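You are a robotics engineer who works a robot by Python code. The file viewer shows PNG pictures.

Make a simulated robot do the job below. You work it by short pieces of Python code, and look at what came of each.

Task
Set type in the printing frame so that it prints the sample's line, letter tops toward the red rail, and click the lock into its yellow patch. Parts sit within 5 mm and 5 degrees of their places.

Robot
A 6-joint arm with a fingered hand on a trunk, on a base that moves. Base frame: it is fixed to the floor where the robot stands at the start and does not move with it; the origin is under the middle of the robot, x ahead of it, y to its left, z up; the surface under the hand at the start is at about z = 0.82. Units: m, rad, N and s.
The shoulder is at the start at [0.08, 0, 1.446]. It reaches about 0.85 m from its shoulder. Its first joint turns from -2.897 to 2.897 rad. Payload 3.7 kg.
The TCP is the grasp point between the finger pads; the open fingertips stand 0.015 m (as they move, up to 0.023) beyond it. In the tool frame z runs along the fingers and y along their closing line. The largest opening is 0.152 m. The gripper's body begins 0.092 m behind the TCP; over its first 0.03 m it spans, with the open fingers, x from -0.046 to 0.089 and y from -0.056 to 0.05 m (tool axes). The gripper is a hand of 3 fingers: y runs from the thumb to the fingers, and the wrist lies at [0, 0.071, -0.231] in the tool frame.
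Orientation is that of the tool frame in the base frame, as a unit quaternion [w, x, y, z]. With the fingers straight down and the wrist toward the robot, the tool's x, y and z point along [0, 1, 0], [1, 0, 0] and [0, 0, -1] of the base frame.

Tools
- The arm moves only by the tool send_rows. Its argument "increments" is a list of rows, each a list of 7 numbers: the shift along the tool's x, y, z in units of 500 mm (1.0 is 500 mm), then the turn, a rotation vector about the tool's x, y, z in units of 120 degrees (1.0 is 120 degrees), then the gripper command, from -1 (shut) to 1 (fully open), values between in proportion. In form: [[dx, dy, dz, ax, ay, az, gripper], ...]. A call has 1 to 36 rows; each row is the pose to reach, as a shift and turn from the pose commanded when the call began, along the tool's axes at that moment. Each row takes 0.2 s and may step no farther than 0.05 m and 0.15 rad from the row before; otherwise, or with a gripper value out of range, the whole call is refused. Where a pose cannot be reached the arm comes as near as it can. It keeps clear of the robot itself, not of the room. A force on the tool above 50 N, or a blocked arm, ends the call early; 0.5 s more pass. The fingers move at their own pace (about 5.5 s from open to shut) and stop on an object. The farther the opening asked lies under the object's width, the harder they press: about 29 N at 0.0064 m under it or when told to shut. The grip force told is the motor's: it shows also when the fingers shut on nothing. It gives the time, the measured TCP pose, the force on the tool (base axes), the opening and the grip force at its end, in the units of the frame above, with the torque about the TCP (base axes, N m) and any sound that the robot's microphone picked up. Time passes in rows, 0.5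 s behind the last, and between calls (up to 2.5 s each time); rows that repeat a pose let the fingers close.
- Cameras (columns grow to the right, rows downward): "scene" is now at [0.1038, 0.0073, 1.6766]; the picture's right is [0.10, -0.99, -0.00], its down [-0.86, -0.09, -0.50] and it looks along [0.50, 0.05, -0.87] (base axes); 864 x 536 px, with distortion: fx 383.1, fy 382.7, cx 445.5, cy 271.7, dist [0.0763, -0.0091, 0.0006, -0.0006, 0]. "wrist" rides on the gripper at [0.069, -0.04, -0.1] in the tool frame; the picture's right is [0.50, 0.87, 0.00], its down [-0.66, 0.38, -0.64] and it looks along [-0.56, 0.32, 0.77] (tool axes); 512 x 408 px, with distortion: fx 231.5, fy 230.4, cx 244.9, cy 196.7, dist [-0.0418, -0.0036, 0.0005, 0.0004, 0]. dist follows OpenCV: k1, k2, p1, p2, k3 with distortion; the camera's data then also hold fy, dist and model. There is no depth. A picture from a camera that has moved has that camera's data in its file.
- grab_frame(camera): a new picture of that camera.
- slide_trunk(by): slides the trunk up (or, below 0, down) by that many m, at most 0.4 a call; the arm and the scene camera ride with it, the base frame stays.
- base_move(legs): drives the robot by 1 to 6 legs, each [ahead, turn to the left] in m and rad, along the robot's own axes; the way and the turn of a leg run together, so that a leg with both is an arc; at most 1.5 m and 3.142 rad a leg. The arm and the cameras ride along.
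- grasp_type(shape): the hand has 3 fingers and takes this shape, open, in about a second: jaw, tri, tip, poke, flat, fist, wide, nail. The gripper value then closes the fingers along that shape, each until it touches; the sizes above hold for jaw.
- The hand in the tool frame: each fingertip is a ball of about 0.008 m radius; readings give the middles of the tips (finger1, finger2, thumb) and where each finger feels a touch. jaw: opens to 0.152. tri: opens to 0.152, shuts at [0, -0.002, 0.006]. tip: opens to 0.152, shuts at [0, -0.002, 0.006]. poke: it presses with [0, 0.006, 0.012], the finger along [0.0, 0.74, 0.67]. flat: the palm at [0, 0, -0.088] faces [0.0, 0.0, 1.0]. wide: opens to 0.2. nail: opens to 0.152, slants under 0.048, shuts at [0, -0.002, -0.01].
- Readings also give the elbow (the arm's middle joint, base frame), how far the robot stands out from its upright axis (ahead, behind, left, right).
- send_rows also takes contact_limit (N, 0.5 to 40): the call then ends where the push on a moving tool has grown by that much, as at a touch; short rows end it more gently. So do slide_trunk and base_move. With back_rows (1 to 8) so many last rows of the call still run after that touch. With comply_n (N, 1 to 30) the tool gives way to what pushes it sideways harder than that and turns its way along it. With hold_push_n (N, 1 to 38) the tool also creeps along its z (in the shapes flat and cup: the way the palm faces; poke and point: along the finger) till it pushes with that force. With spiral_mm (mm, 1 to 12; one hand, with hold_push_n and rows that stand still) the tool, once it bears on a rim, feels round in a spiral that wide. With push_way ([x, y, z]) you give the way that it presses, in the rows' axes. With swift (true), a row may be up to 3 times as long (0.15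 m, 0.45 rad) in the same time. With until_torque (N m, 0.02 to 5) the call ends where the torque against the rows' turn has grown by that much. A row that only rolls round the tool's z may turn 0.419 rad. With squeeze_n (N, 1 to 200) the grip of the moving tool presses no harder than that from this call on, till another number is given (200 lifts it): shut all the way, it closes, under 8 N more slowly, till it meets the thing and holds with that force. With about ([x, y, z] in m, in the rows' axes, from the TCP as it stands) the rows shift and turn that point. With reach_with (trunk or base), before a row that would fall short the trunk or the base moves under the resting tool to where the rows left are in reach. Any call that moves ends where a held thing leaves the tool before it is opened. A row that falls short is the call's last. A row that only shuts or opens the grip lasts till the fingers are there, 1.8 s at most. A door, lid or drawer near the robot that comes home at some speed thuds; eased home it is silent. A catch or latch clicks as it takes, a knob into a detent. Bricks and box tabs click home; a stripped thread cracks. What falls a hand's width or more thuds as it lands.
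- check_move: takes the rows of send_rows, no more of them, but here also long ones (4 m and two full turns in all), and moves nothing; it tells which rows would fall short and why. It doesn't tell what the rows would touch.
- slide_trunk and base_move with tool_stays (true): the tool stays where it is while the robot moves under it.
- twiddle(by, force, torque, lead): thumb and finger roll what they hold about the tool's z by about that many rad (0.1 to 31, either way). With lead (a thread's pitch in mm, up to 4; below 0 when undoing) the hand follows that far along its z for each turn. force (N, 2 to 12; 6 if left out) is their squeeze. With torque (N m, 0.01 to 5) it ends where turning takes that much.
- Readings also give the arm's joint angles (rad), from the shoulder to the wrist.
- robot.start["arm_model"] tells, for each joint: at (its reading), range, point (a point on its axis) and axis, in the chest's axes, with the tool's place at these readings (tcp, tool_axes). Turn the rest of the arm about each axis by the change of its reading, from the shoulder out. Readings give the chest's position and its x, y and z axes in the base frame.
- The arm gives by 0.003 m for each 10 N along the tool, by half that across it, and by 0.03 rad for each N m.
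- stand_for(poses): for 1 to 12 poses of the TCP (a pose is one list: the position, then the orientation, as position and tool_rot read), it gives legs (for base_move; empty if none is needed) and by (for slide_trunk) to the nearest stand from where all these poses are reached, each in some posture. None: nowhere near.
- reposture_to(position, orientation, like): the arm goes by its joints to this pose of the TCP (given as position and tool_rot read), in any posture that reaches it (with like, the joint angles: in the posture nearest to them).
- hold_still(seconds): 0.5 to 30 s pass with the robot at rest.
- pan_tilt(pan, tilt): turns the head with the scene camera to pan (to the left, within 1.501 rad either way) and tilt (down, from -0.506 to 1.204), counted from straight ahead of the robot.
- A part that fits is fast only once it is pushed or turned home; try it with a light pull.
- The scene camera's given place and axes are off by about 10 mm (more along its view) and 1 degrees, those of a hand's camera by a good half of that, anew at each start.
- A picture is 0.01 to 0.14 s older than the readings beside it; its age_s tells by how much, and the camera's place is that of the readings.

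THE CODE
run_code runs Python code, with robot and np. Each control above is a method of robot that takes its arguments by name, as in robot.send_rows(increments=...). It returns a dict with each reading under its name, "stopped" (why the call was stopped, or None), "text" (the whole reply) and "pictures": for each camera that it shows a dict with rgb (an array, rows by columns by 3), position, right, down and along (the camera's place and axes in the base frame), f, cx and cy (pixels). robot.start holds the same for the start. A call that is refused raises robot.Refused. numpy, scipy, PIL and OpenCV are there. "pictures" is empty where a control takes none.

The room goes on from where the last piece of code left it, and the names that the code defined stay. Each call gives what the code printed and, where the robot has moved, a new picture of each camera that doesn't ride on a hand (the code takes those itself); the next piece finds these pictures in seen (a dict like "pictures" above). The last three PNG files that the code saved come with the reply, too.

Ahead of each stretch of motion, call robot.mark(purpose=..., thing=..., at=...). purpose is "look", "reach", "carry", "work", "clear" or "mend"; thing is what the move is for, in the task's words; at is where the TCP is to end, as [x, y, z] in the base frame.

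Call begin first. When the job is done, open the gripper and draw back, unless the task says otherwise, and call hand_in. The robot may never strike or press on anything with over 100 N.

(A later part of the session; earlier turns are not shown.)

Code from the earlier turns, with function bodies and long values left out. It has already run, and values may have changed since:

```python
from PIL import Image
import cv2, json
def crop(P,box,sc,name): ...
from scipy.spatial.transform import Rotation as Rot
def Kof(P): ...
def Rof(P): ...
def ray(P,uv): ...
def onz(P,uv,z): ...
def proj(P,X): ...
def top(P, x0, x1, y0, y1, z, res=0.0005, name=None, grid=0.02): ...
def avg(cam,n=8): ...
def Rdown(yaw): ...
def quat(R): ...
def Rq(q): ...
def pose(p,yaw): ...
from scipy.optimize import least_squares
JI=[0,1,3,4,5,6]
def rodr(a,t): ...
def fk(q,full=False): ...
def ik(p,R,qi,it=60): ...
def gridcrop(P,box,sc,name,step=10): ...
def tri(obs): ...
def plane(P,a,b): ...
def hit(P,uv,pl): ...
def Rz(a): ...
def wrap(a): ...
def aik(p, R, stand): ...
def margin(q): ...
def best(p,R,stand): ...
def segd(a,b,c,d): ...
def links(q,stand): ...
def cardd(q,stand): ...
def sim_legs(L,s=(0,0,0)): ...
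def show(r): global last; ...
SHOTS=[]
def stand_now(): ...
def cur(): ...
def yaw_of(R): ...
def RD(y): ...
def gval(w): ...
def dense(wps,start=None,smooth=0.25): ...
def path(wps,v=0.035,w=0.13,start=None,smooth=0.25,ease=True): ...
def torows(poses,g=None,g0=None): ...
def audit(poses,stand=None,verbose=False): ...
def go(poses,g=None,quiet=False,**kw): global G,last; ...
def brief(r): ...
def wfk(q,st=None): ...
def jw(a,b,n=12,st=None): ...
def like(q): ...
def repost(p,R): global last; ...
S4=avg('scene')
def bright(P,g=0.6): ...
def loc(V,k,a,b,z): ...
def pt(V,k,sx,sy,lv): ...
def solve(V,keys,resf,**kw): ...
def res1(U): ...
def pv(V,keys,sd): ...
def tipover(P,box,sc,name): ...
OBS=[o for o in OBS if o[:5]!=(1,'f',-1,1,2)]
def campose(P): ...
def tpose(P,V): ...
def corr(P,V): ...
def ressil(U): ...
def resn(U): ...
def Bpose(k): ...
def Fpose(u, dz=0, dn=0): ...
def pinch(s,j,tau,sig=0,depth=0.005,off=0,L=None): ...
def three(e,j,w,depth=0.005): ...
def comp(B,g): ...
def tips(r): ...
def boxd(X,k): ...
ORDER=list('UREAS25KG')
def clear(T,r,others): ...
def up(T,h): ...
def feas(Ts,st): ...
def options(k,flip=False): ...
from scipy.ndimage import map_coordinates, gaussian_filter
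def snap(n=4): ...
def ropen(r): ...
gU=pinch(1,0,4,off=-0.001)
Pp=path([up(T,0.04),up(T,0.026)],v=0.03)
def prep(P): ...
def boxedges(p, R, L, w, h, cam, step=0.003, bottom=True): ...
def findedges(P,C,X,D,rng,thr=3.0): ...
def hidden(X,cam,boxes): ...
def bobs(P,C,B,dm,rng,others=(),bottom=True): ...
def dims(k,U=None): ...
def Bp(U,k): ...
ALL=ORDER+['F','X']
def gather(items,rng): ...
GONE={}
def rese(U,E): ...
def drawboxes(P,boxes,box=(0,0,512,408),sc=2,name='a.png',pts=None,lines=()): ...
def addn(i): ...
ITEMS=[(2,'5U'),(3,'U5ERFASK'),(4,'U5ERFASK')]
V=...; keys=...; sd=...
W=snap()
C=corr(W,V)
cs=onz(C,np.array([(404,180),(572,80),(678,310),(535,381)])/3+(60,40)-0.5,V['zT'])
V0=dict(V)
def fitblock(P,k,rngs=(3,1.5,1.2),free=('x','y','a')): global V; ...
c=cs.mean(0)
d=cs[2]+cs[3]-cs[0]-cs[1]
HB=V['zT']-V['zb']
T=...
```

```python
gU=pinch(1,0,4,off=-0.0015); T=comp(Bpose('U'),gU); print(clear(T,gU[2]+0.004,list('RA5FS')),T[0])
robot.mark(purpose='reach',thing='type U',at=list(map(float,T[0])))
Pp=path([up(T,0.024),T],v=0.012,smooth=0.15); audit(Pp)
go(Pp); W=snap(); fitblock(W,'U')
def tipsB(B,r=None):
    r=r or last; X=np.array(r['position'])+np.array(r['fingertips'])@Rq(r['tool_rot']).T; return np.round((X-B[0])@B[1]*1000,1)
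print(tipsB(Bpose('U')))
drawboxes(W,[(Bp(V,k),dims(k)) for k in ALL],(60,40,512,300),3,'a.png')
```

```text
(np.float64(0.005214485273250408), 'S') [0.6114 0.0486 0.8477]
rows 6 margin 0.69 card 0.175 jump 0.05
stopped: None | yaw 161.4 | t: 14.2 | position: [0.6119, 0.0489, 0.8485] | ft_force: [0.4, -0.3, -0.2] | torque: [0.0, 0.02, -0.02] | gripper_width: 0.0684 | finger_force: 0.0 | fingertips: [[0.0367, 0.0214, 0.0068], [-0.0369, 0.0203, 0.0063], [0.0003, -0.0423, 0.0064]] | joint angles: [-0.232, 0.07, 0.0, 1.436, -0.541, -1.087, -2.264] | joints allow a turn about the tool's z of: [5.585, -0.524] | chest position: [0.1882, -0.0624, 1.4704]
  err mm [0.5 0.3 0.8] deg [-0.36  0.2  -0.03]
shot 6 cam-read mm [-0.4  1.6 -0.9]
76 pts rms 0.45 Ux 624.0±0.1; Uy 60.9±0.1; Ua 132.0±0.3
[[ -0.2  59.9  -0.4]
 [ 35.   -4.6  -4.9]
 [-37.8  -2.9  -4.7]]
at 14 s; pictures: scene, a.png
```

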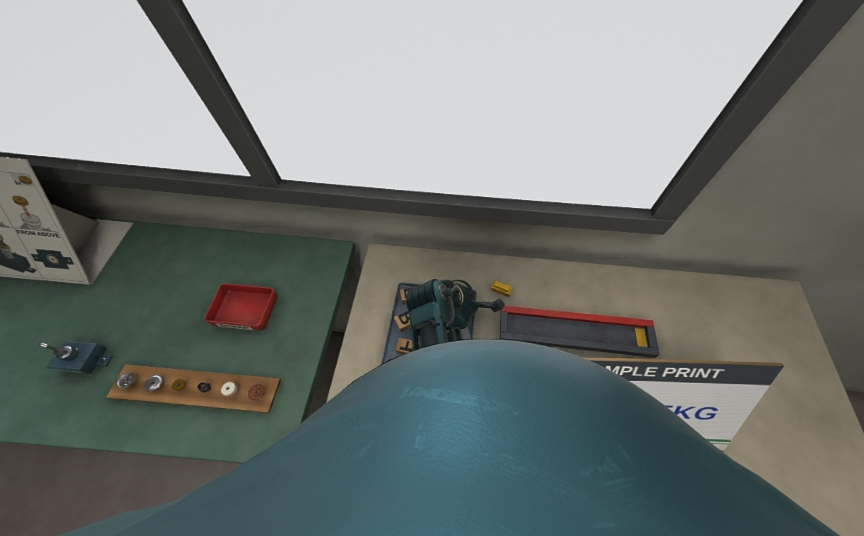

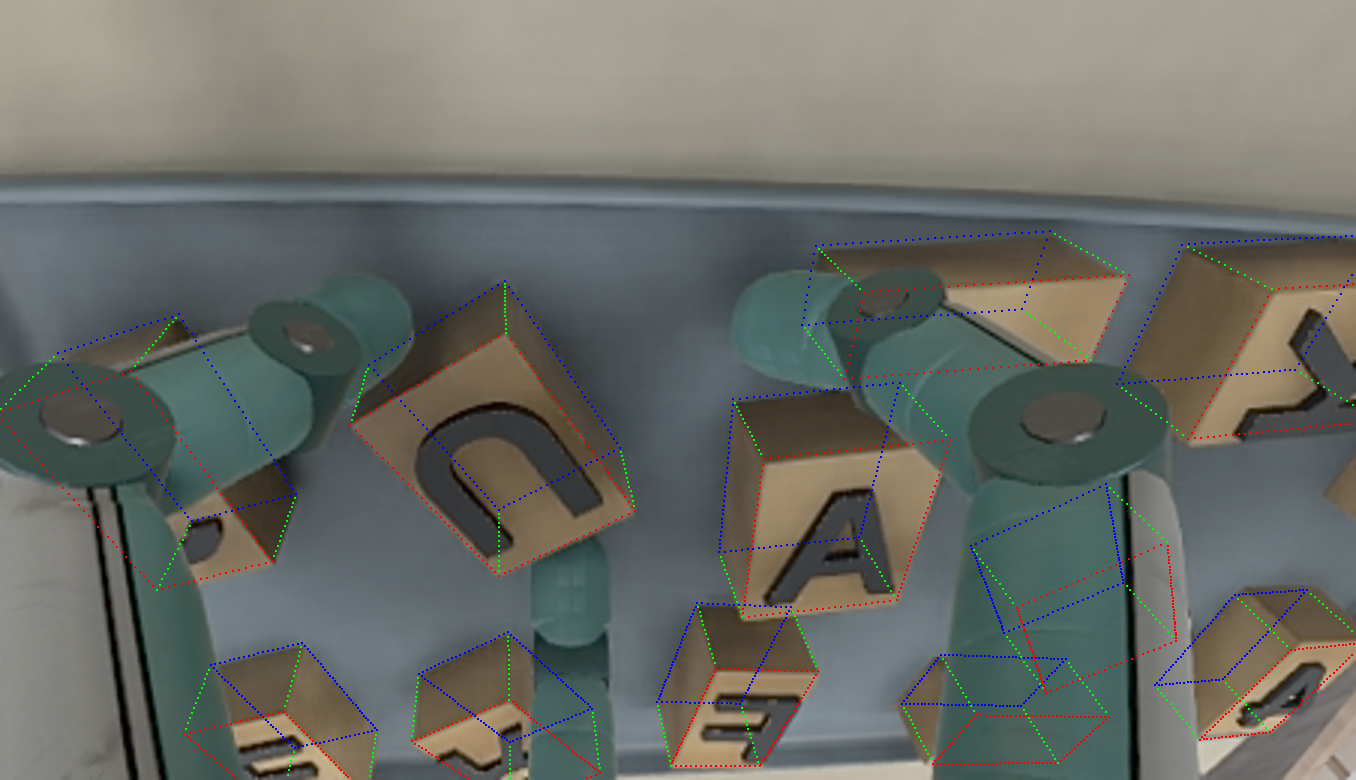

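```python
B=Bpose('U'); p,R=cur(); T=(p+B[1]@[0.0012,0.001,0],R)
go([T]*3,gval(0.052),squeeze_n=8); W=snap()
print(tipsB(Bpose('U')))
drawboxes(W,[(Bp(V,k),dims(k)) for k in 'U'],(110,100,400,290),4,'a.png')
```

```text
stopped: None | yaw 161.4 | t: 15.3 | position: [0.61, 0.0476, 0.8487] | ft_force: [0.5, -0.8, -0.2] | mean force: [-0.25, 0.11, 0.16] | torque: [-0.06, 0.03, -0.01] | gripper_width: 0.0546 | finger_force: 8.0 | fingertips: [[0.0207, 0.0119, 0.0032], [-0.0307, 0.0187, 0.0057], [0.0006, -0.0359, 0.0057]] | touch: [-, [-0.0272, 0.013, 0.0061], [-0.0031, -0.0303, 0.0056]] | joint angles: [-0.234, 0.066, 0.0, 1.442, -0.543, -1.089, -2.264] | joints allow a turn about the tool's z of: [5.585, -0.524] | chest position: [0.1882, -0.0624, 1.4704]
  err mm [-0.4 -1.5  0.2] deg [0. 0. 0.]
shot 7 cam-read mm [ 1.   2.8 -0.2]
[[ -0.3  43.4   2. ]
 [ 30.9   2.2  -3.7]
 [-32.1   2.7  -3.6]]
at 15 s; pictures: scene, a.png
```

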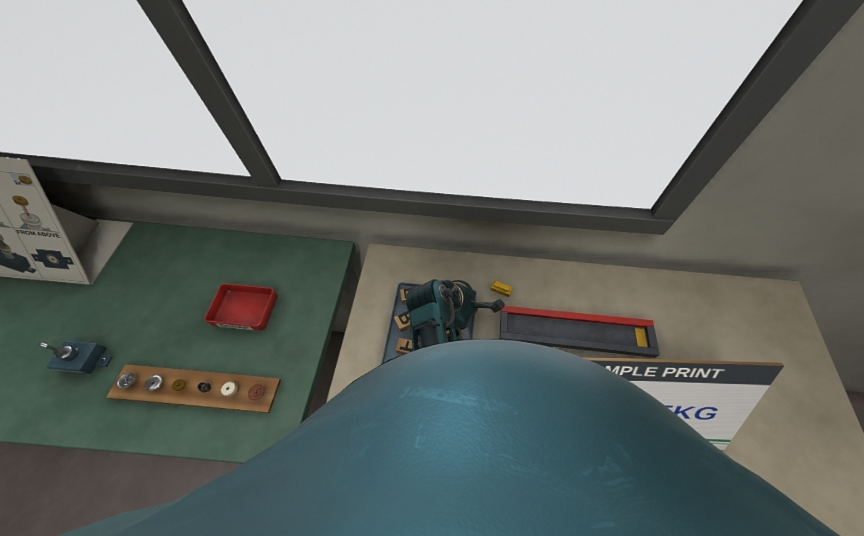

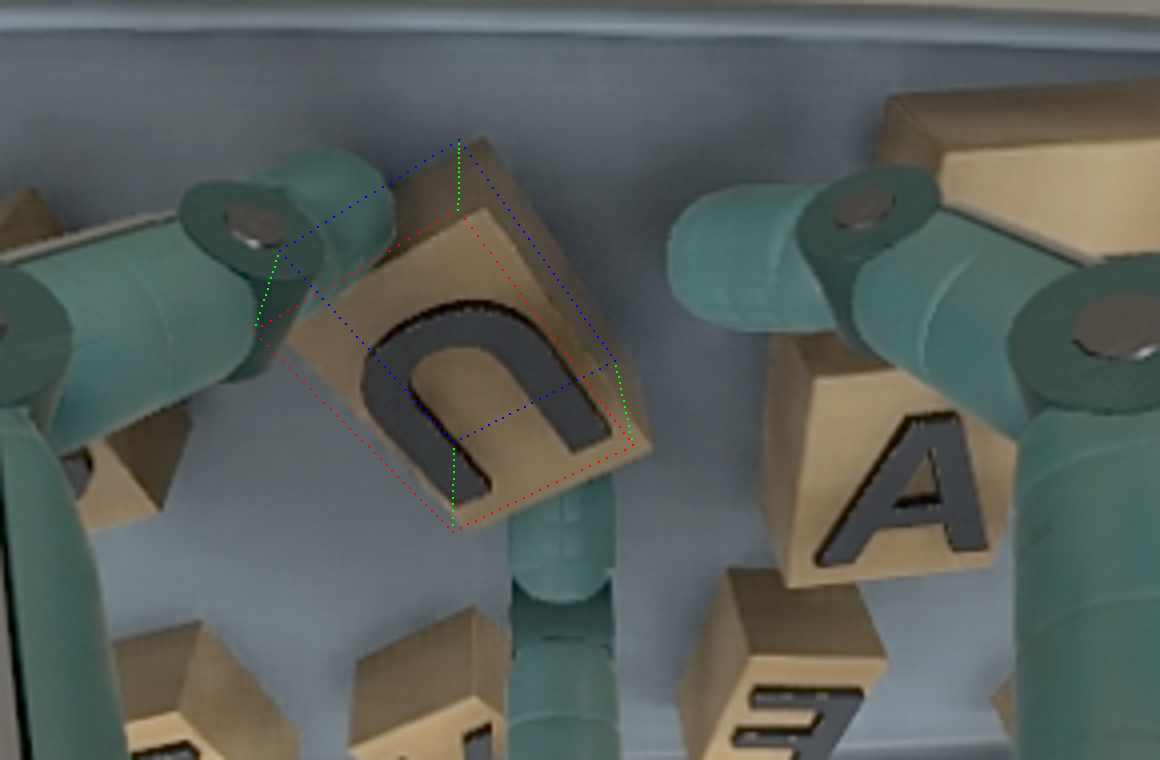

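```python
def inv(T): return -T[1].T@T[0],T[1].T
def fit6(P,B,dm,rngs=(6,3,1.5,1.2),bottom=True,prior=(0.004,0.15),others=()):
    C=corr(P,V); B0=B; x=np.zeros(6)
    mk=lambda x:(B0[0]+B0[1]@x[:3],B0[1]@Rot.from_rotvec(x[3:]).as_matrix())
    for rng in rngs:
        u,uv,n=bobs(P,C,mk(x),dm,rng,others,bottom); Xl=u*[dm[0]/2,dm[1]/2,dm[2]]; c=max(0.5,rng/3)
        def f(x):
            b=mk(x); e=((proj(C,b[0]+Xl@b[1].T)-uv)*n).sum(1); return np.r_[np.sign(e)*np.sqrt(np.log1p((e/c)**2))*0.6,x[:3]/prior[0],x[3:]/prior[1]]
        s=least_squares(f,x,x_scale=1e-3); x=s.x
    sdv=np.sqrt(np.diag(np.linalg.inv(s.jac.T@s.jac)))
    print('fit6',len(u),'pts rms %.2f'%np.sqrt(np.mean(s.fun**2)),'d mm',np.round(x[:3]*1000,1),'deg',np.round(np.degrees(x[3:]),1),'sd',np.round(sdv[:3]*1000,1),np.round(np.degrees(sdv[3:]),1))
    return mk(x),uv
def inhand(P,g,dm,**kw):
    Tt=tpose(P,V); B,uv=fit6(P,comp(Tt,inv(g)),dm,**kw); return comp(inv(B),Tt),B,uv
B0=Bpose('U'); g=comp(inv((B0[0]+B0[1]@[0,0.003,0],B0[1])),cur())
g,B,uv=inhand(W,g,dims('U')); print(tipsB(B))
H=comp(Fpose(0.024,0.017),g); T=cur()
Pp=path([up(T,0.028)]+jw(up(T,0.034),up(H,0.006))+[H],v=0.02); audit(Pp,verbose=True)
print([round(comp(t,inv(g))[0][2]-HB,4) for t in Pp])
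c=robot.check_move(increments=torows(Pp)); print(c['text'])
if 'would fall short' not in c['text'] and min(comp(t,inv(g))[0][2]-HB for t in Pp[2:])>0.844:
    robot.mark(purpose='carry',thing='type U',at=list(map(float,comp(Fpose(0.06,0.003),g)[0])))
    go(Pp); W=snap(); g,B,uv=inhand(W,g,dims('U')); print(tipsB(B))
    drawboxes(W,[(B,dims('U'))],(0,0,512,408),2.5,'a.png')
```

```text
fit6 60 pts rms 0.40 d mm [ 1.7 -0.2 -1.2] deg [ 0.9  1.  -0.6] sd [0.4 0.2 0.8] [0.5 0.8 0.4]
[[ -2.4  40.6   2.5]
 [ 29.2  -0.3  -2.1]
 [-33.7  -0.4  -3. ]]
0 [0.61   0.0476 0.8592] 161 [-0.23  0.06  1.49 -0.53 -1.12 -2.29] 0.71 0.177
1 [0.6103 0.0475 0.8766] 160 [-0.22  0.06  1.56 -0.51 -1.2  -2.31] 0.69 0.18
2 [0.6116 0.0469 0.8765] 153 [-0.2   0.09  1.54 -0.5  -1.25 -2.23] 0.76 0.176
3 [0.6137 0.0459 0.8741] 147 [-0.18  0.11  1.5  -0.5  -1.3  -2.14] 0.71 0.171
4 [0.6163 0.0445 0.8712] 140 [-0.15  0.14  1.46 -0.49 -1.34 -2.05] 0.67 0.166
5 [0.6197 0.0425 0.869 ] 133 [-0.13  0.16  1.42 -0.48 -1.38 -1.96] 0.63 0.161
6 [0.6237 0.0396 0.8673] 126 [-0.11  0.19  1.38 -0.48 -1.42 -1.87] 0.59 0.156
7 [0.6281 0.036  0.8661] 119 [-0.08  0.22  1.34 -0.47 -1.46 -1.78] 0.54 0.151
8 [0.6328 0.0316 0.8653] 112 [-0.06  0.24  1.3  -0.46 -1.51 -1.68] 0.5 0.147
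9 [0.6377 0.026  0.8649] 104 [-0.04  0.27  1.27 -0.46 -1.55 -1.59] 0.46 0.143
10 [0.6426 0.0195 0.8648] 97 [-0.01  0.29  1.23 -0.45 -1.59 -1.5 ] 0.42 0.138
11 [0.6474 0.012  0.8651] 90 [ 0.01  0.32  1.19 -0.44 -1.63 -1.41] 0.38 0.135
12 [0.6518 0.0032 0.8657] 83 [ 0.03  0.35  1.15 -0.44 -1.67 -1.32] 0.33 0.131
13 [ 0.6558 -0.0065  0.8667] 76 [ 0.06  0.37  1.11 -0.43 -1.72 -1.23] 0.29 0.128
14 [ 0.6593 -0.0171  0.868 ] 69 [ 0.08  0.4   1.07 -0.42 -1.76 -1.14] 0.25 0.125
15 [ 0.6617 -0.0289  0.8699] 62 [ 0.1   0.42  1.03 -0.41 -1.8  -1.04] 0.21 0.123
16 [ 0.6633 -0.0415  0.8723] 55 [ 0.13  0.45  0.99 -0.41 -1.84 -0.95] 0.16 0.122
17 [ 0.664  -0.0547  0.8752] 48 [ 0.15  0.48  0.95 -0.4  -1.89 -0.86] 0.12 0.121
18 [ 0.6633 -0.0687  0.8787] 41 [ 0.17  0.5   0.91 -0.39 -1.93 -0.77] 0.08 0.12
19 [ 0.6631 -0.0725  0.8737] 40 [ 0.18  0.52  0.86 -0.39 -1.91 -0.73] 0.1 0.12
rows 20 margin 0.08 card 0.120 jump 0.09
[np.float64(0.8315), np.float64(0.849), np.float64(0.849), np.float64(0.8466), np.float64(0.8437), np.float64(0.8414), np.float64(0.8396), np.float64(0.8382), np.float64(0.8372), np.float64(0.8366), np.float64(0.8364), np.float64(0.8364), np.float64(0.837), np.float64(0.838), np.float64(0.8393), np.float64(0.8413), np.float64(0.844), np.float64(0.8471), np.float64(0.8512), np.float64(0.8463)]
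every row is in reach
fingertips at the last pose, as now bent (base frame): [[0.659, -0.047, 0.872], [0.696, -0.082, 0.867], [0.636, -0.094, 0.865]]
at 15 s; pictures: scene
```

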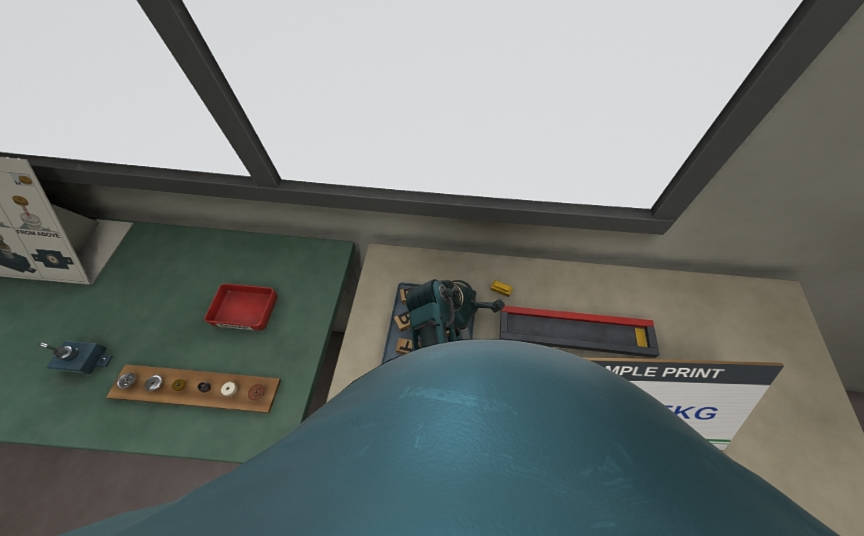

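```python
def center_g(g,pair):
    # keep the piece centred between the two pinching tips
    t=np.array(last['fingertips']); m=g[0]+g[1]@(t[pair[0]]+t[pair[1]])/2; return (g[0]-[m[0],0,0],g[1])
g=center_g(g,(1,2))
H=comp(Fpose(0.026,0.018),g); T=cur()
Pp=path([up(T,0.034),up(H,0.006),H],v=0.02); audit(Pp)
c=robot.check_move(increments=torows(Pp)); print(c['text'])
if 'would fall short' not in c['text'] and min(comp(t,inv(g))[0][2]-HB for t in Pp[2:])>0.844:
    robot.mark(purpose='carry',thing='type U',at=list(map(float,comp(Fpose(0.06,0.003),g)[0])))
    go(Pp); GONE['U']=8; W=snap(); g,B,uv=inhand(W,g,dims('U')); print(tipsB(B))
    def flines(U=None):
        U=U or V; o=[]
        for lv in (0,1,2):
            cs=[pt(U,'f',a,b,lv) for a,b in [(1,1),(1,-1),(-1,-1),(-1,1)]]; o+=[(cs[i],cs[i-1]) for i in range(4)]
        return o
    drawboxes(W,[(B,dims('U'))],(0,0,512,408),2.5,'a.png',lines=flines())
```

```text
rows 20 margin 0.08 card 0.121 jump 0.10
every row is in reach
fingertips at the last pose, as now bent (base frame): [[0.662, -0.049, 0.873], [0.699, -0.084, 0.868], [0.638, -0.095, 0.866]]
stopped: None | yaw 39.2 | t: 19.8 | position: [0.6655, -0.0736, 0.8744] | ft_force: [-0.4, -0.6, -0.9] | torque: [0.02, -0.01, 0.03] | gripper_width: 0.0525 | finger_force: 2.9 | fingertips: [[0.0211, 0.012, 0.004], [-0.0307, 0.0187, 0.0057], [0.0006, -0.0359, 0.0057]] | touch: [-, [-0.0269, 0.0125, 0.0064], [-0.0027, -0.0314, 0.0069]] | joint angles: [0.185, 0.524, 0.0, 0.85, -0.382, -1.908, -0.726] | joints allow a turn about the tool's z of: [3.84, -2.269] | chest position: [0.1882, -0.0622, 1.4704]
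  err mm [-0.2  0.5 -0.3] deg [ 0.14 -0.13 -0.34]
shot 8 cam-read mm [ 1.6  0.4 -1.1]
fit6 59 pts rms 0.23 d mm [1.  0.9 2.7] deg [-1.3  0.  -0.2] sd [0.3 0.2 0.5] [0.5 0.6 0.4]
[[ -1.4  40.1  -0.1]
 [ 30.5  -1.   -4.8]
 [-32.4  -1.3  -5.7]]
at 20 s; pictures: scene, a.png
```

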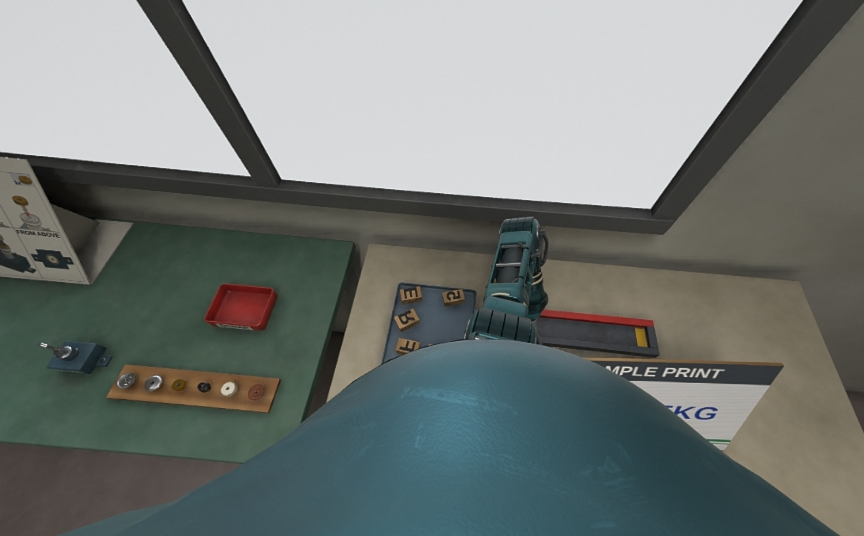

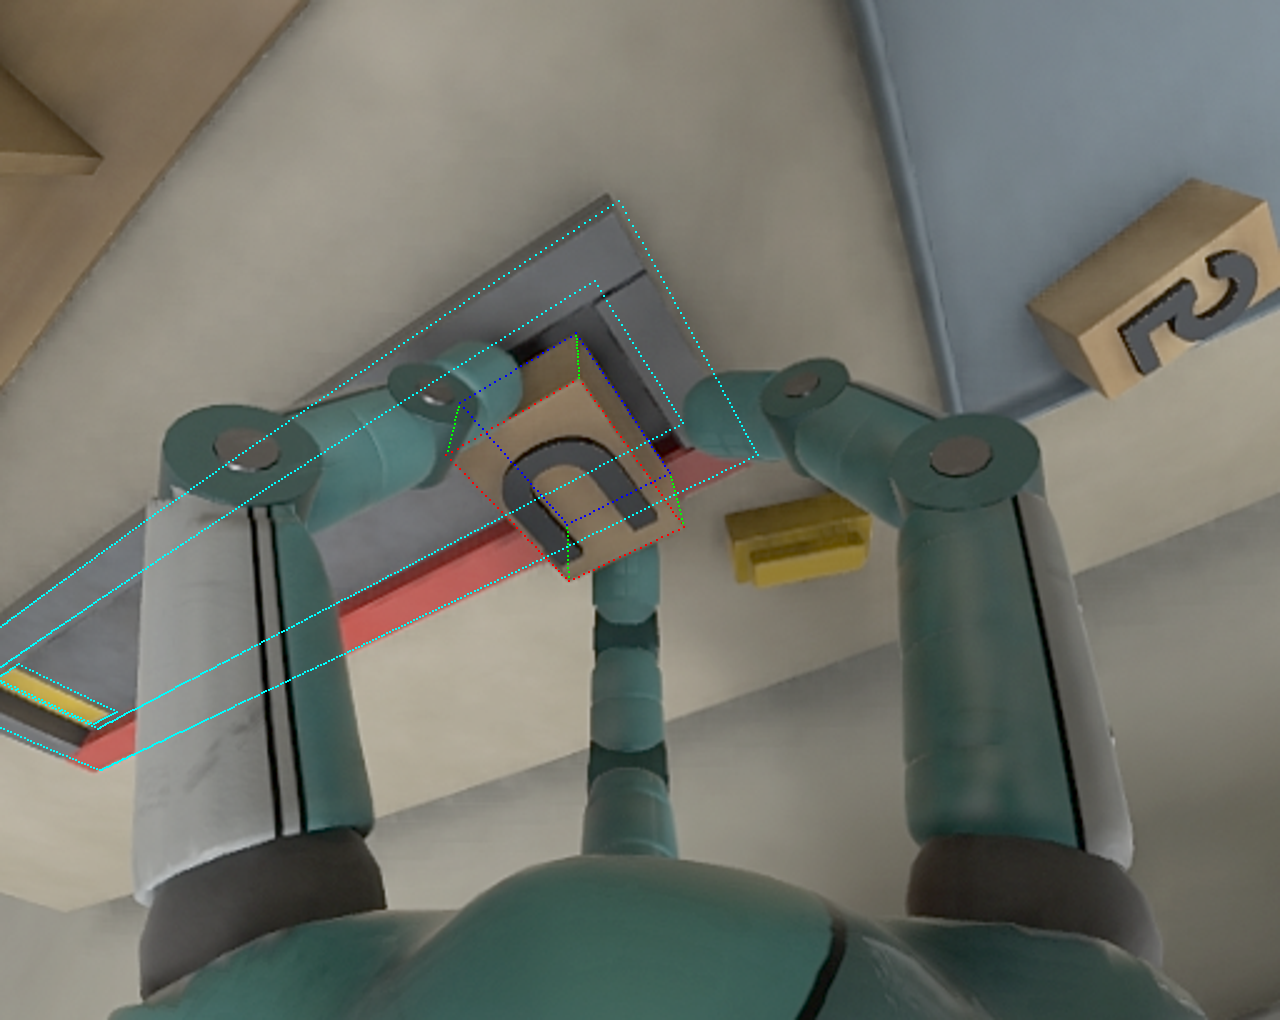

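```python
V.update(fzc=0.837,eb=0.0)
# keep the U's first pose for the old corner picks
V.update({'u'+f:V0['U'+f] for f in 'xyaw'}); OBS=[(o[0],'u' if o[1]=='U' else o[1],*o[2:]) for o in OBS]
def fedge(U,name,t):
    a,b,A,Bb=U['fW']/2,U['fL']/2,U['iW']/2,U['iL']/2
    e={'ro':(a,None,U['fz']),'rib':(A,None,U['fb']),'ric':(A,None,U['fzc']),'no':(-a,None,U['fz']),'nob':(-a,None,U['zt']),
       'lo':(None,b,U['fz']),'lib':(None,Bb,U['fb']),'lic':(None,Bb,U['fzc']),'Ro':(None,-b,U['fz']),'Ric':(None,-Bb,U['fzc']),'nic':(-A,None,U['fzc']),'nib':(-A,None,U['fb'])}[name]
    R=Rz(U['fa']); o=np.array([U['fx'],U['fy'],0])
    X=np.c_[np.full(len(t),e[0]),t,np.full(len(t),e[2])] if e[1] is None else np.c_[t,np.full(len(t),e[1]),np.full(len(t),e[2])]
    return X@R.T+o,R[:,1 if e[1] is None else 0]
def fgather(items,rng,boxes={}):
    out=[]
    for i,names in items:
        C=corr(SHOTS[i],V)
        for nm in names.split():
            t=np.arange(-0.15,0.151,0.008) if nm[0] in 'rn' else np.arange(-0.021,0.022,0.006)
            X,D=fedge(V,nm,t); ok,uv,n=findedges(SHOTS[i],C,X,D,rng,4.0); ok&=~hidden(X,C['position'],boxes.get(i,[])); out.append((i,nm,t[ok],uv[ok],n[ok]))
    return out
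def resf(U,E,raw=False):
    C={};r=[]
    for i,nm,t,uv,n in E:
        if len(t)==0: continue
        if i not in C: C[i]=corr(SHOTS[i],U)
        e=((proj(C[i],fedge(U,nm,t)[0])-uv)*n).sum(1)
        if raw: print(i,nm,len(t),'%.2f±%.2f'%(np.median(e),e.std()),end='; ')
        r.append(np.sign(e)*np.sqrt(np.log1p((e/0.5)**2))*0.6)
    return np.concatenate(r)
FIT=[(0,'ro no Ro'),(1,'ro no rib ric lo lib lic Ric'),(2,'ro no rib ric lo'),(8,'ro no nob rib ric lo Ric Ro')]
HELD={8:[(B,dims('U'))]}
for i in (6,7,8): addn(i)
ITEMS=[(2,'5'),(3,'5ERFASK'),(4,'U5ERFASK'),(6,'U5ERFASK'),(7,'5ERFASK'),(8,'5')]
for rng in (2.5,1.3,1.1):
    E=gather(ITEMS,rng); EF=fgather(FIT,min(rng,1.6),HELD); keys=[k for k in V if k[0] not in '2GXe' and not k.startswith('n5_')]
    V,s,sd=solve(V,keys,lambda U:np.r_[res1(U),ressil(U),resn(U),rese(U,E),resf(U,EF)],max_nfev=6)
pv(V,keys,sd); resf(V,EF,True); HB=V['zT']-V['zb']
g,B,uv=inhand(W,g,dims('U'),rngs=(2,1.2,1.2)); print(tipsB(B))
def relF(B):
    p,R=comp(inv(Fpose(0)),B); print('in frame: n %.1f u %.1f dz %.1f'%(p[0]*1000,-p[1]*1000,p[2]*1000),'rot',np.round(np.degrees(Rot.from_matrix(R).as_rotvec()),1)); return p
relF(B)
drawboxes(W,[],(150,60,330,260),6,'a.png',pts=np.concatenate([e[3] for e in EF if e[0]==8]))
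```

```text
c0 -1.2±0.3; c1 -2.7±0.3; c2 -4.7±0.6; c3 -0.2±0.1; c4 -0.3±0.1; c5 0.2±0.1; zt 818.8±1.0; zb 823.5±1.0; zT 846.7±0.9; L 49.6±0.2; rb 8.4±0.2; Ux 624.4±0.3; Uy 59.4±0.5; Ua 131.6±0.2; Uw 34.9±0.2; Rx 606.3±0.5; Ry 166.9±1.0; Ra 133.2±0.3; Rw 33.6±0.3; Ex 672.1±0.5; Ey 178.3±1.0; Ea -62.7±0.3; Ew 30.8±0.3; Ax 546.5±0.5; Ay 68.5±0.6; Aa -74.5±0.2; Aw 39.0±0.2; Fx 542.4±0.6; Fy 142.3±0.9; Fa -87.3±0.3; Fw 29.5±0.2; 5x 693.4±0.4; 5y 76.0±0.6; 5a -63.9±0.2; 5w 28.7±0.2; lx 756.0±0.5; ly -33.2±0.5; la 80.9±0.3; lL 49.5±0.3; lw 23.6±0.3; lh 14.1±0.4; lL2 39.1±0.4; lw2 13.4±0.3; lh2 22.4±0.4; fx 690.5±0.5; fy -221.2±0.5; fa 9.6±0.1; fL 348.8±1.1; fW 83.5±0.3; fz 840.6±1.0; fb 829.7±1.1; iL 317.5±1.2; iW 51.8±0.5; pW 45.0±0.6; p0 -135.7±0.6; p1 -156.4±0.7; n0_0 0.3±0.5; n0_1 -0.2±0.5; n0_2 0.2±0.6; n0_3 -0.4±1.4; n0_4 -0.6±1.4; n0_5 -0.2±1.4; n1_0 -0.2±0.4; n1_1 0.7±0.4; n1_2 -0.0±0.4; n1_3 0.7±1.3; n1_4 0.1±1.4; n1_5 -0.3±1.1; n2_0 -0.9±0.3; n2_1 0.5±0.3; n2_2 -0.3±0.3; n2_3 0.2±1.2; n2_4 -0.8±1.3; n2_5 -0.3±0.9; n3_0 -0.5±0.3; n3_1 -0.5±0.3; n3_2 0.3±0.3; n3_3 -0.8±1.2; n3_4 0.2±1.2; n3_5 0.2±0.9; Kx 458.7±0.8; Ky 7.8±0.5; Ka -165.6±0.3; Kw 35.8±0.2; Sx 541.7±0.5; Sy 14.9±0.4; Sa 14.3±0.2; Sw 17.4±0.1; n4_0 0.7±0.3; n4_1 -0.1±0.3; n4_2 0.3±0.3; n4_3 -1.2±1.1; n4_4 1.3±1.1; n4_5 -0.7±0.9; fzc 838.7±1.1; ux 627.4±0.4; uy 96.4±0.7; ua 133.6±0.4; uw 34.5±0.4; n6_0 0.0±0.3; n6_1 -0.7±0.3; n6_2 0.0±0.3; n6_3 0.5±1.1; n6_4 -0.7±1.1; n6_5 -0.3±0.9; n7_0 1.2±0.3; n7_1 0.4±0.3; n7_2 -0.0±0.3; n7_3 0.5±1.1; n7_4 -1.3±1.2; n7_5 -0.5±1.0; n8_0 -0.7±0.4; n8_1 -0.0±0.5; n8_2 -0.5±0.4; n8_3 -0.6±1.3; n8_4 0.1±1.5; n8_5 2.4±1.1
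0 ro 19 0.08±0.10; 0 no 11 -0.08±0.31; 0 Ro 8 -0.12±0.09; 1 ro 38 -0.02±0.27; 1 no 17 -0.03±0.31; 1 rib 32 -0.07±0.07; 1 ric 38 0.06±0.10; 1 lib 1 -0.57±0.00; 1 lic 1 0.02±0.00; 1 Ric 4 -0.16±0.61; 2 ro 24 -0.06±0.17; 2 no 20 0.06±0.17; 2 rib 23 0.04±0.17; 2 ric 22 -0.01±0.17; 2 lo 7 0.10±0.42; 8 ro 12 0.04±0.11; 8 no 12 0.20±0.42; 8 nob 18 -0.25±0.32; 8 rib 10 0.08±0.09; 8 ric 10 0.02±0.09; 8 Ro 3 -1.35±0.05; fit6 59 pts rms 0.21 d mm [-0.5  0.2  0.6] deg [-0.1 -0.  -0. ] sd [0.3 0.2 0.5] [0.5 0.6 0.4]
[[ -0.1  39.9  -0.1]
 [ 31.6  -1.3  -4.9]
 [-31.3  -1.5  -5.8]]
in frame: n -0.2 u 24.4 dz 20.0 rot [-1.2 -0.2 -0.4]
at 20 s; pictures: a.png
```

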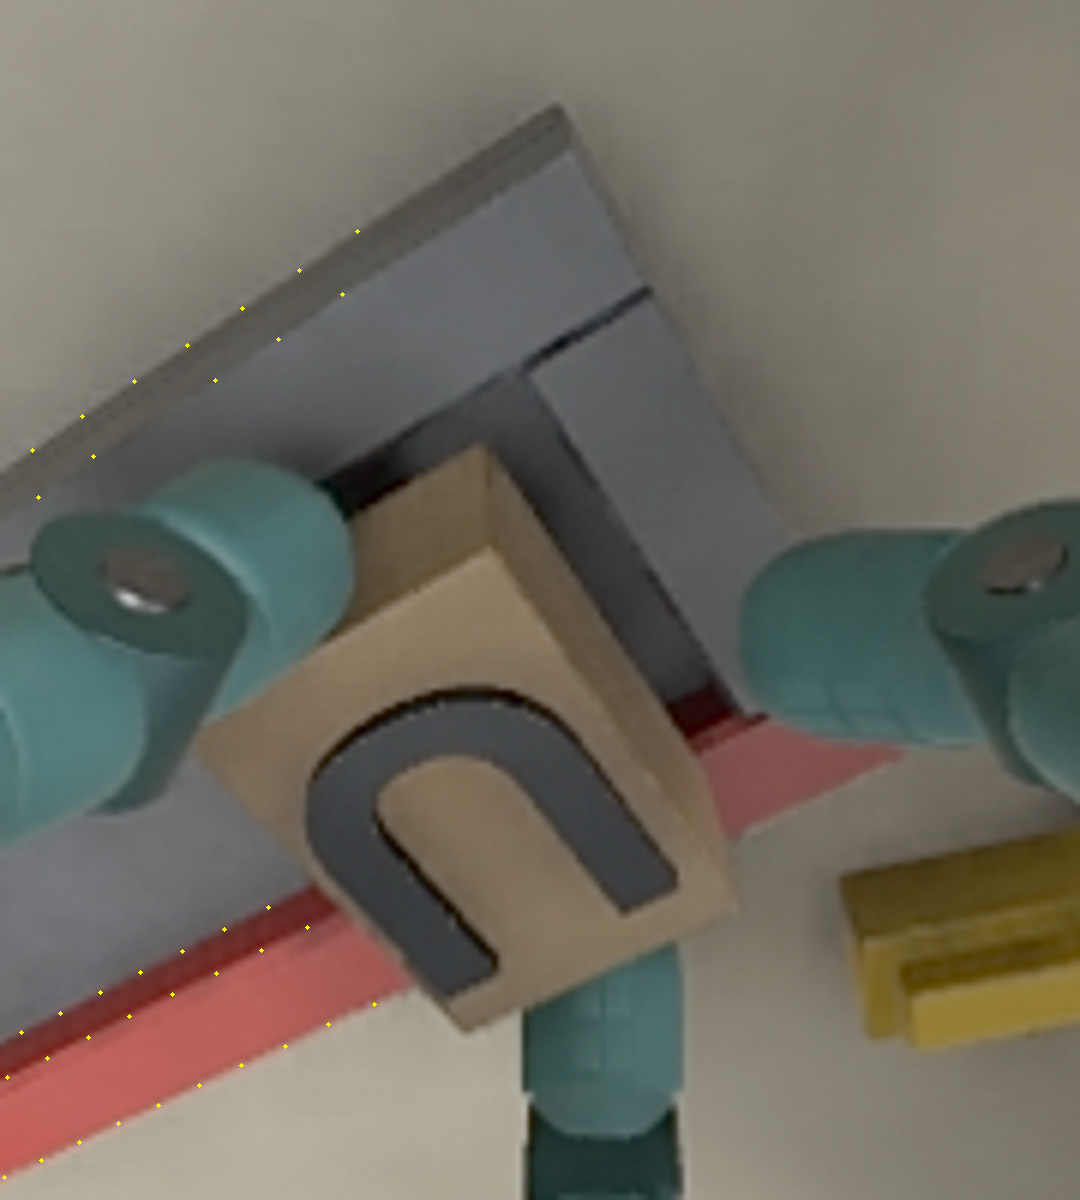

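```python
def cur():
    if SHOTS and SHOTS[-1].get('last',{}).get('t')==last['t']: return tpose(SHOTS[-1],V)
    return np.array(last['position']),Rq(last['tool_rot'])
g=center_g(g,(1,2))
Pp=path([comp(Fpose(0.026,0.012),g),comp(Fpose(0.029,0.003),g),comp(Fpose(0.060,0.002),g)],v=0.005,smooth=0.12); audit(Pp)
go(Pp,contact_limit=3); W=snap()
def fitpose(P,names='ro no rib ric',blocks='',held=(),rngs=(2,1.2)):
    global V
    i=P['i']; addn(i); keys=['n%d_%d'%(i,j) for j in range(6)]
    for rng in rngs:
        EF=fgather([(i,names)],rng,{i:list(held)}) if names else []; E=gather([(i,blocks)],rng) if blocks else []
        nf=sum(len(e[2]) for e in EF); nb=sum(len(e[2]) for e in E)
        V,s,sd=solve(V,keys,lambda U:np.r_[[U[k]/(0.0007 if j<3 else 0.0015) for j,k in enumerate(keys)],resf(U,EF) if nf else [],rese(U,E) if nb else []],max_nfev=10)
    print('pose fix',nf,nb,'pts rms %.2f'%np.sqrt(np.mean(s.fun**2)),np.round([V[k]*1000 for k in keys],1))
fitpose(W,held=[(comp(cur(),inv(g)),dims('U'))])
g2,B,uv=inhand(W,g,dims('U'),rngs=(3,1.5,1.2),bottom=False); print(tipsB(B)); relF(B)
drawboxes(W,[(B,dims('U'))],(110,80,400,290),4,'a.png',lines=flines())
```

```text
rows 11 margin 0.12 card 0.118 jump 0.05
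stopped: stopped in row 4: the force on the tool changed by as much as was asked; the commanded pose now lies on the row's line, as far along as the tool got | yaw 39.8 | t: 21.1 | position: [0.6668, -0.0754, 0.8631] | ft_force: [-1.3, -0.9, -0.3] | torque: [0.0, 0.03, -0.05] | gripper_width: 0.0525 | finger_force: 4.7 | fingertips: [[0.0239, 0.0138, 0.0046], [-0.0307, 0.0187, 0.0057], [-0.0003, -0.0374, 0.006]] | touch: [-, [-0.0271, 0.0119, 0.0062], [-0.0026, -0.0314, 0.0065]] | joint angles: [0.194, 0.552, 0.0, 0.761, -0.37, -1.847, -0.724] | joints allow a turn about the tool's z of: [3.84, -2.094] | chest position: [0.1878, -0.0626, 1.4704] | stopped in row 4: the force on the tool changed by as much as was asked; the commanded pose now lies on the row's line, as far along as the tool got
  err mm [-4.5 33.2  6.9] deg [-0.2   0.02  0.14]
shot 9 cam-read mm [0.7 3.  0.4]
pose fix 40 0 pts rms 0.38 [-1.4 -0.2 -0.2  0.1  0.  -0.7]
fit6 38 pts rms 0.31 d mm [ 0.1  0.1 -0.4] deg [-1.4 -0.3  0.2] sd [0.8 0.4 1.1] [1.4 0.9 0.5]
[[  1.3  43.2   0.8]
 [ 32.8  -1.3  -4.9]
 [-31.   -2.8  -6. ]]
in frame: n -0.2 u 26.4 dz 8.3 rot [-1.6 -0.3  0.3]
at 21 s; pictures: scene, a.png
```

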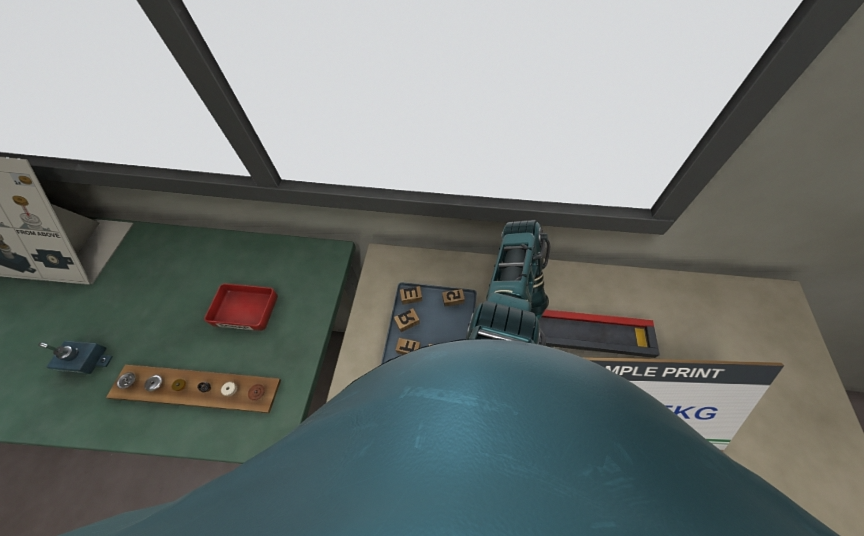

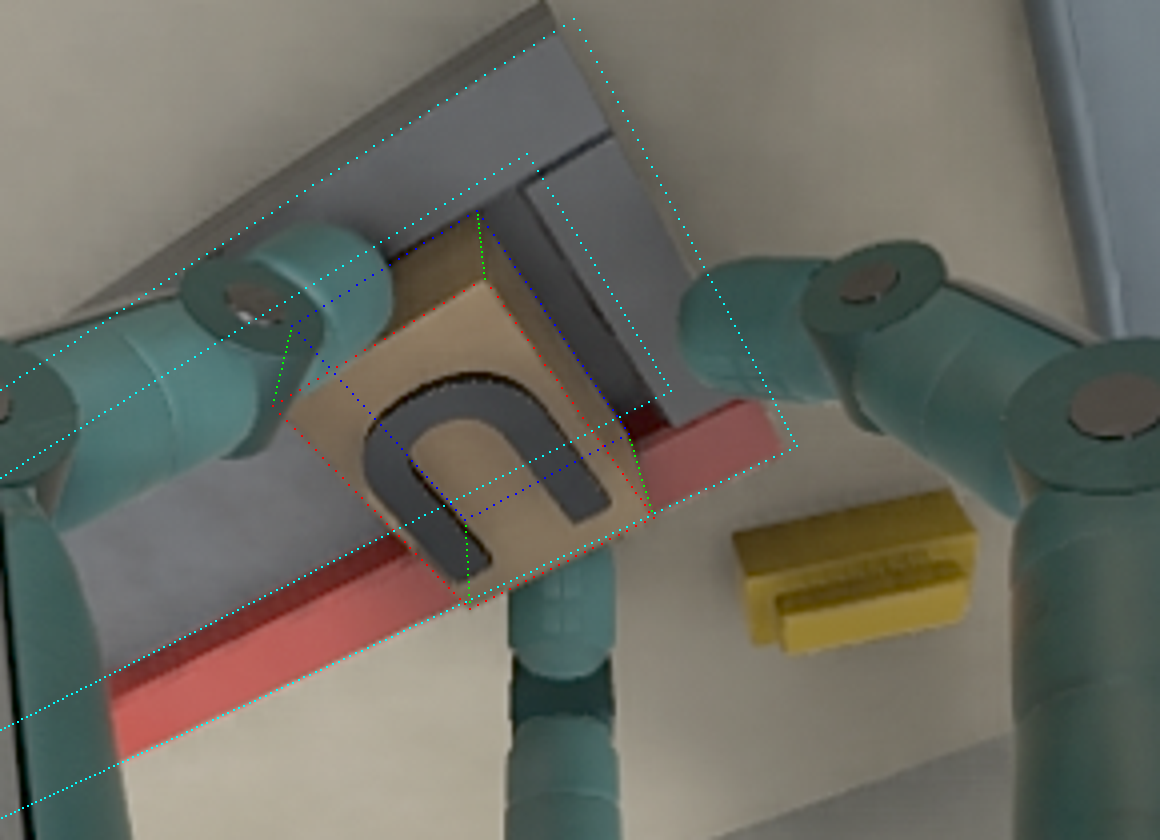

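```python
g=center_g(g2,(1,2))
dn=-0.0012
Pp=path([comp(Fpose(0.028,0.003,dn),g),comp(Fpose(0.062,0.002,dn),g)],v=0.004,smooth=0.08); print(Pp[0][0]-cur()[0])
go(Pp,contact_limit=5); W=snap()
fitpose(W,'ro no rib ric lo',held=[(comp(cur(),inv(g)),dims('U'))],rngs=(3,1.2))
g2,B,uv=inhand(W,g,dims('U'),rngs=(3,1.5,1.2),bottom=False); print(tipsB(B)); relF(B)
drawboxes(W,[(B,dims('U'))],(110,40,400,290),4,'a.png',lines=flines())
```

```text
[-0.     -0.0007 -0.002 ]
stopped: stopped in row 4: the force on the tool changed by as much as was asked; the commanded pose now lies on the row's line, as far along as the tool got | yaw 39.6 | t: 22.4 | position: [0.6656, -0.0774, 0.8607] | ft_force: [-1.7, -1.0, 2.8] | torque: [-0.06, 0.03, 0.01] | gripper_width: 0.0518 | finger_force: 6.6 | fingertips: [[0.0204, 0.0123, 0.0033], [-0.0301, 0.0174, 0.0071], [0.0, -0.0362, 0.0058]] | touch: [-, [-0.0279, 0.0119, 0.0065], [-0.0031, -0.0331, 0.0081]] | joint angles: [0.209, 0.578, 0.0, 0.696, -0.356, -1.815, -0.735] | joints allow a turn about the tool's z of: [0.524, -2.094] | chest position: [0.1886, -0.0637, 1.4714] | stopped in row 4: the force on the tool changed by as much as was asked; the commanded pose now lies on the row's line, as far along as the tool got
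  err mm [-5.4 33.4  3.7] deg [-0.24  0.13  0.26]
shot 10 cam-read mm [1.2 2.4 0.3]
pose fix 39 0 pts rms 0.17 [-0.2 -0.   0.  -0.  -0.  -0.3]
fit6 34 pts rms 0.28 d mm [ 1.5 -0.1 -0.5] deg [-1.5 -1.6  0.6] sd [0.8 0.4 1.2] [1.8 1.  0.5]
[[ -0.   39.4   3. ]
 [ 29.   -1.2  -6.9]
 [-32.4  -1.4  -4.5]]
in frame: n 0.4 u 28.3 dz 5.2 rot [-1.7 -1.4  0.8]
at 22 s; pictures: scene, a.png
```

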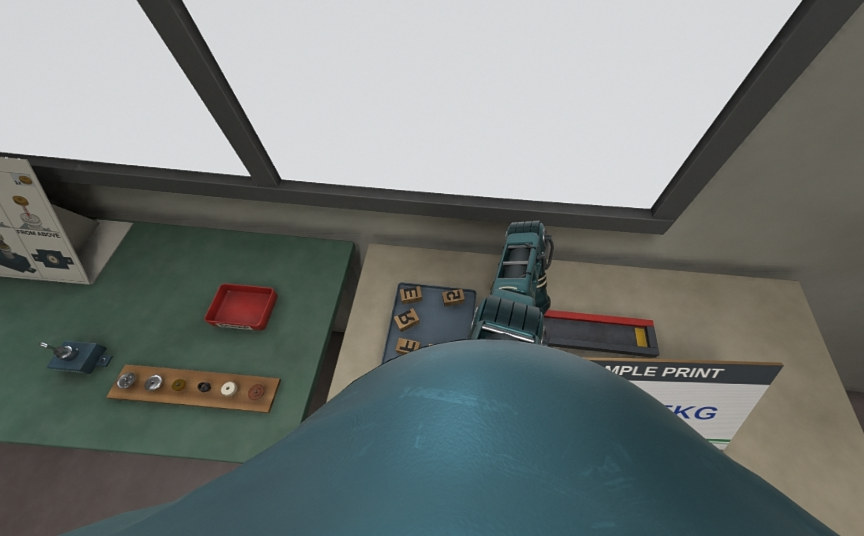

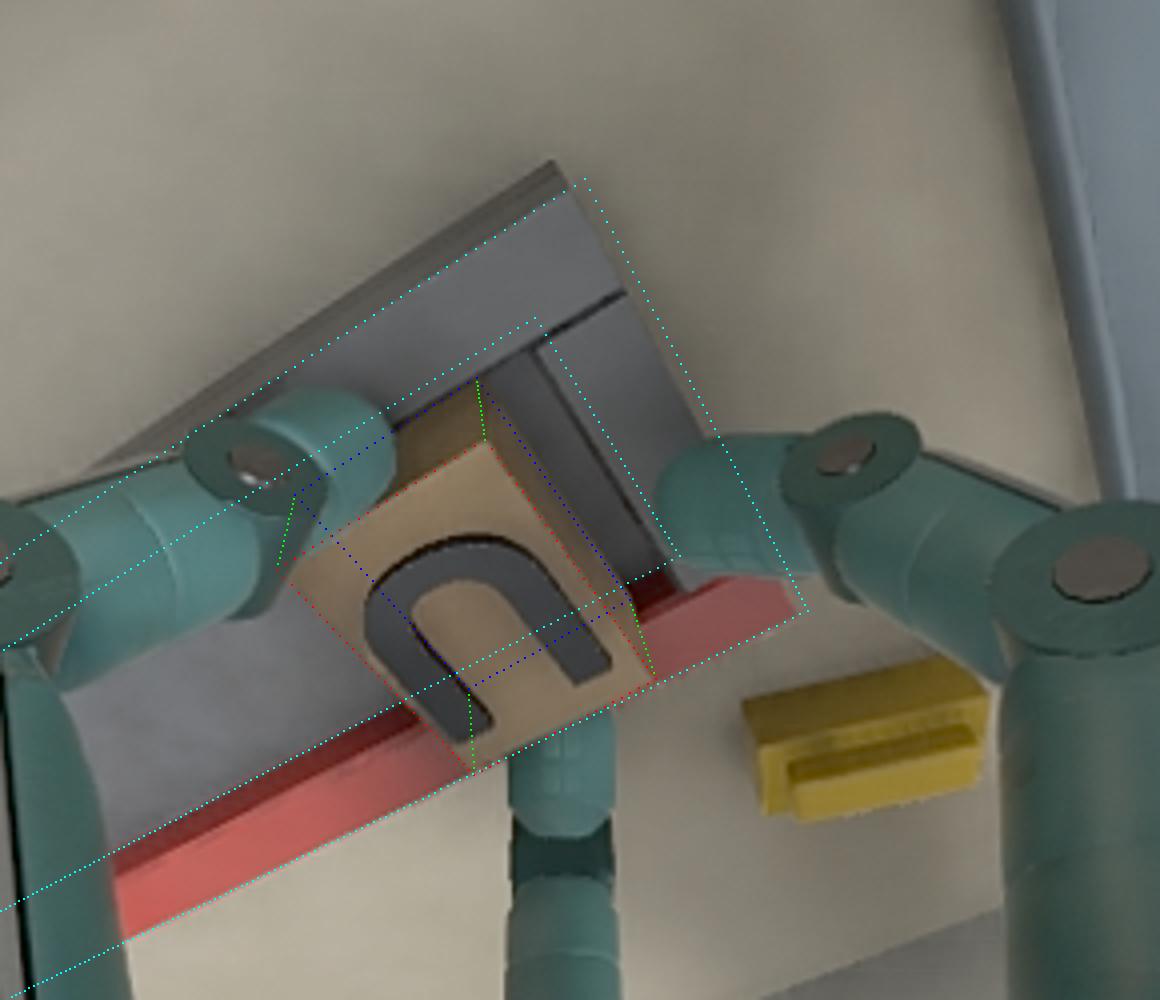

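```python
def lockboxes(U=None):
    U=U or V; R=Rz(U['la']); return [((np.array([U['lx'],U['ly'],U['zt']+U['lh']]),R),(U['lL'],U['lw'],U['lh'])),((np.array([U['lx'],U['ly'],U['zt']+U['lh2']]),R),(U['lL2'],U['lw2'],U['lh2']-U['lh']))]
drawboxes(SHOTS[8],lockboxes()+[(Bp(V,'5'),dims('5'))],(200,50,512,270),4,'a.png',lines=flines())
drawboxes(SHOTS[10],lockboxes()+[(Bp(V,'5'),dims('5'))],(200,50,512,270),4,'b.png',lines=flines())
Sn=avg('scene')
def shift(A,Bm,box):
    a=cv2.cvtColor(A['rgb'],cv2.COLOR_RGB2GRAY)[box[1]:box[3],box[0]:box[2]].astype(np.float32); b=cv2.cvtColor(Bm['rgb'],cv2.COLOR_RGB2GRAY)[box[1]:box[3],box[0]:box[2]].astype(np.float32)
    return cv2.findTransformECC(a,b,np.eye(2,3,dtype=np.float32),cv2.MOTION_TRANSLATION)[1][:,2]
print('frame',shift(S4,Sn,(625,312,668,358)),'card',shift(S4,Sn,(660,360,790,400)),'redbox',shift(S4,Sn,(200,278,285,335)))
for i in range(4,11):
    P=SHOTS[i]; l=P['last']; c=np.array(l['chest position']); A=np.array(l['chest axes']).T; p,R=fk(np.array(l['joint angles'])[JI])
    print(i,P['tcp_r'],P['tcp_c'],A@p+c,tpose(P,V)[0])
print(np.array(last['position'])+np.array(last['fingertips'])@Rq(last['tool_rot']).T)
```

```text
frame [-0.1809 -0.0791] card [-0.2151 -0.1776] redbox [-0.0287  0.0041]
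4 [0.6143 0.0851 0.8726] [0.615  0.087  0.8739] [0.6136 0.0856 0.8733] [0.615  0.085  0.8729]
5 [0.6143 0.0851 0.8726] [0.615  0.087  0.8739] [0.6136 0.0856 0.8733] [0.6153 0.0852 0.8727]
6 [0.6119 0.0489 0.8485] [0.6115 0.0505 0.8476] [0.6103 0.049  0.8481] [0.6119 0.0482 0.8485]
7 [0.61   0.0476 0.8487] [0.611  0.0504 0.8485] [0.6092 0.0488 0.8485] [0.6112 0.048  0.8487]
8 [ 0.6655 -0.0736  0.8744] [ 0.6671 -0.0732  0.8733] [ 0.6639 -0.0732  0.8737] [ 0.6648 -0.0736  0.8739]
9 [ 0.6668 -0.0754  0.8631] [ 0.6675 -0.0724  0.8635] [ 0.6651 -0.0744  0.8642] [ 0.6654 -0.0756  0.8629]
10 [ 0.6656 -0.0774  0.8607] [ 0.6668 -0.075   0.861 ] [ 0.666  -0.0772  0.8616] [ 0.6654 -0.0774  0.8607]
[[ 0.662  -0.0536  0.8599]
 [ 0.6981 -0.0886  0.852 ]
 [ 0.6377 -0.0998  0.8528]]
at 22 s; pictures: a.png, b.png
```

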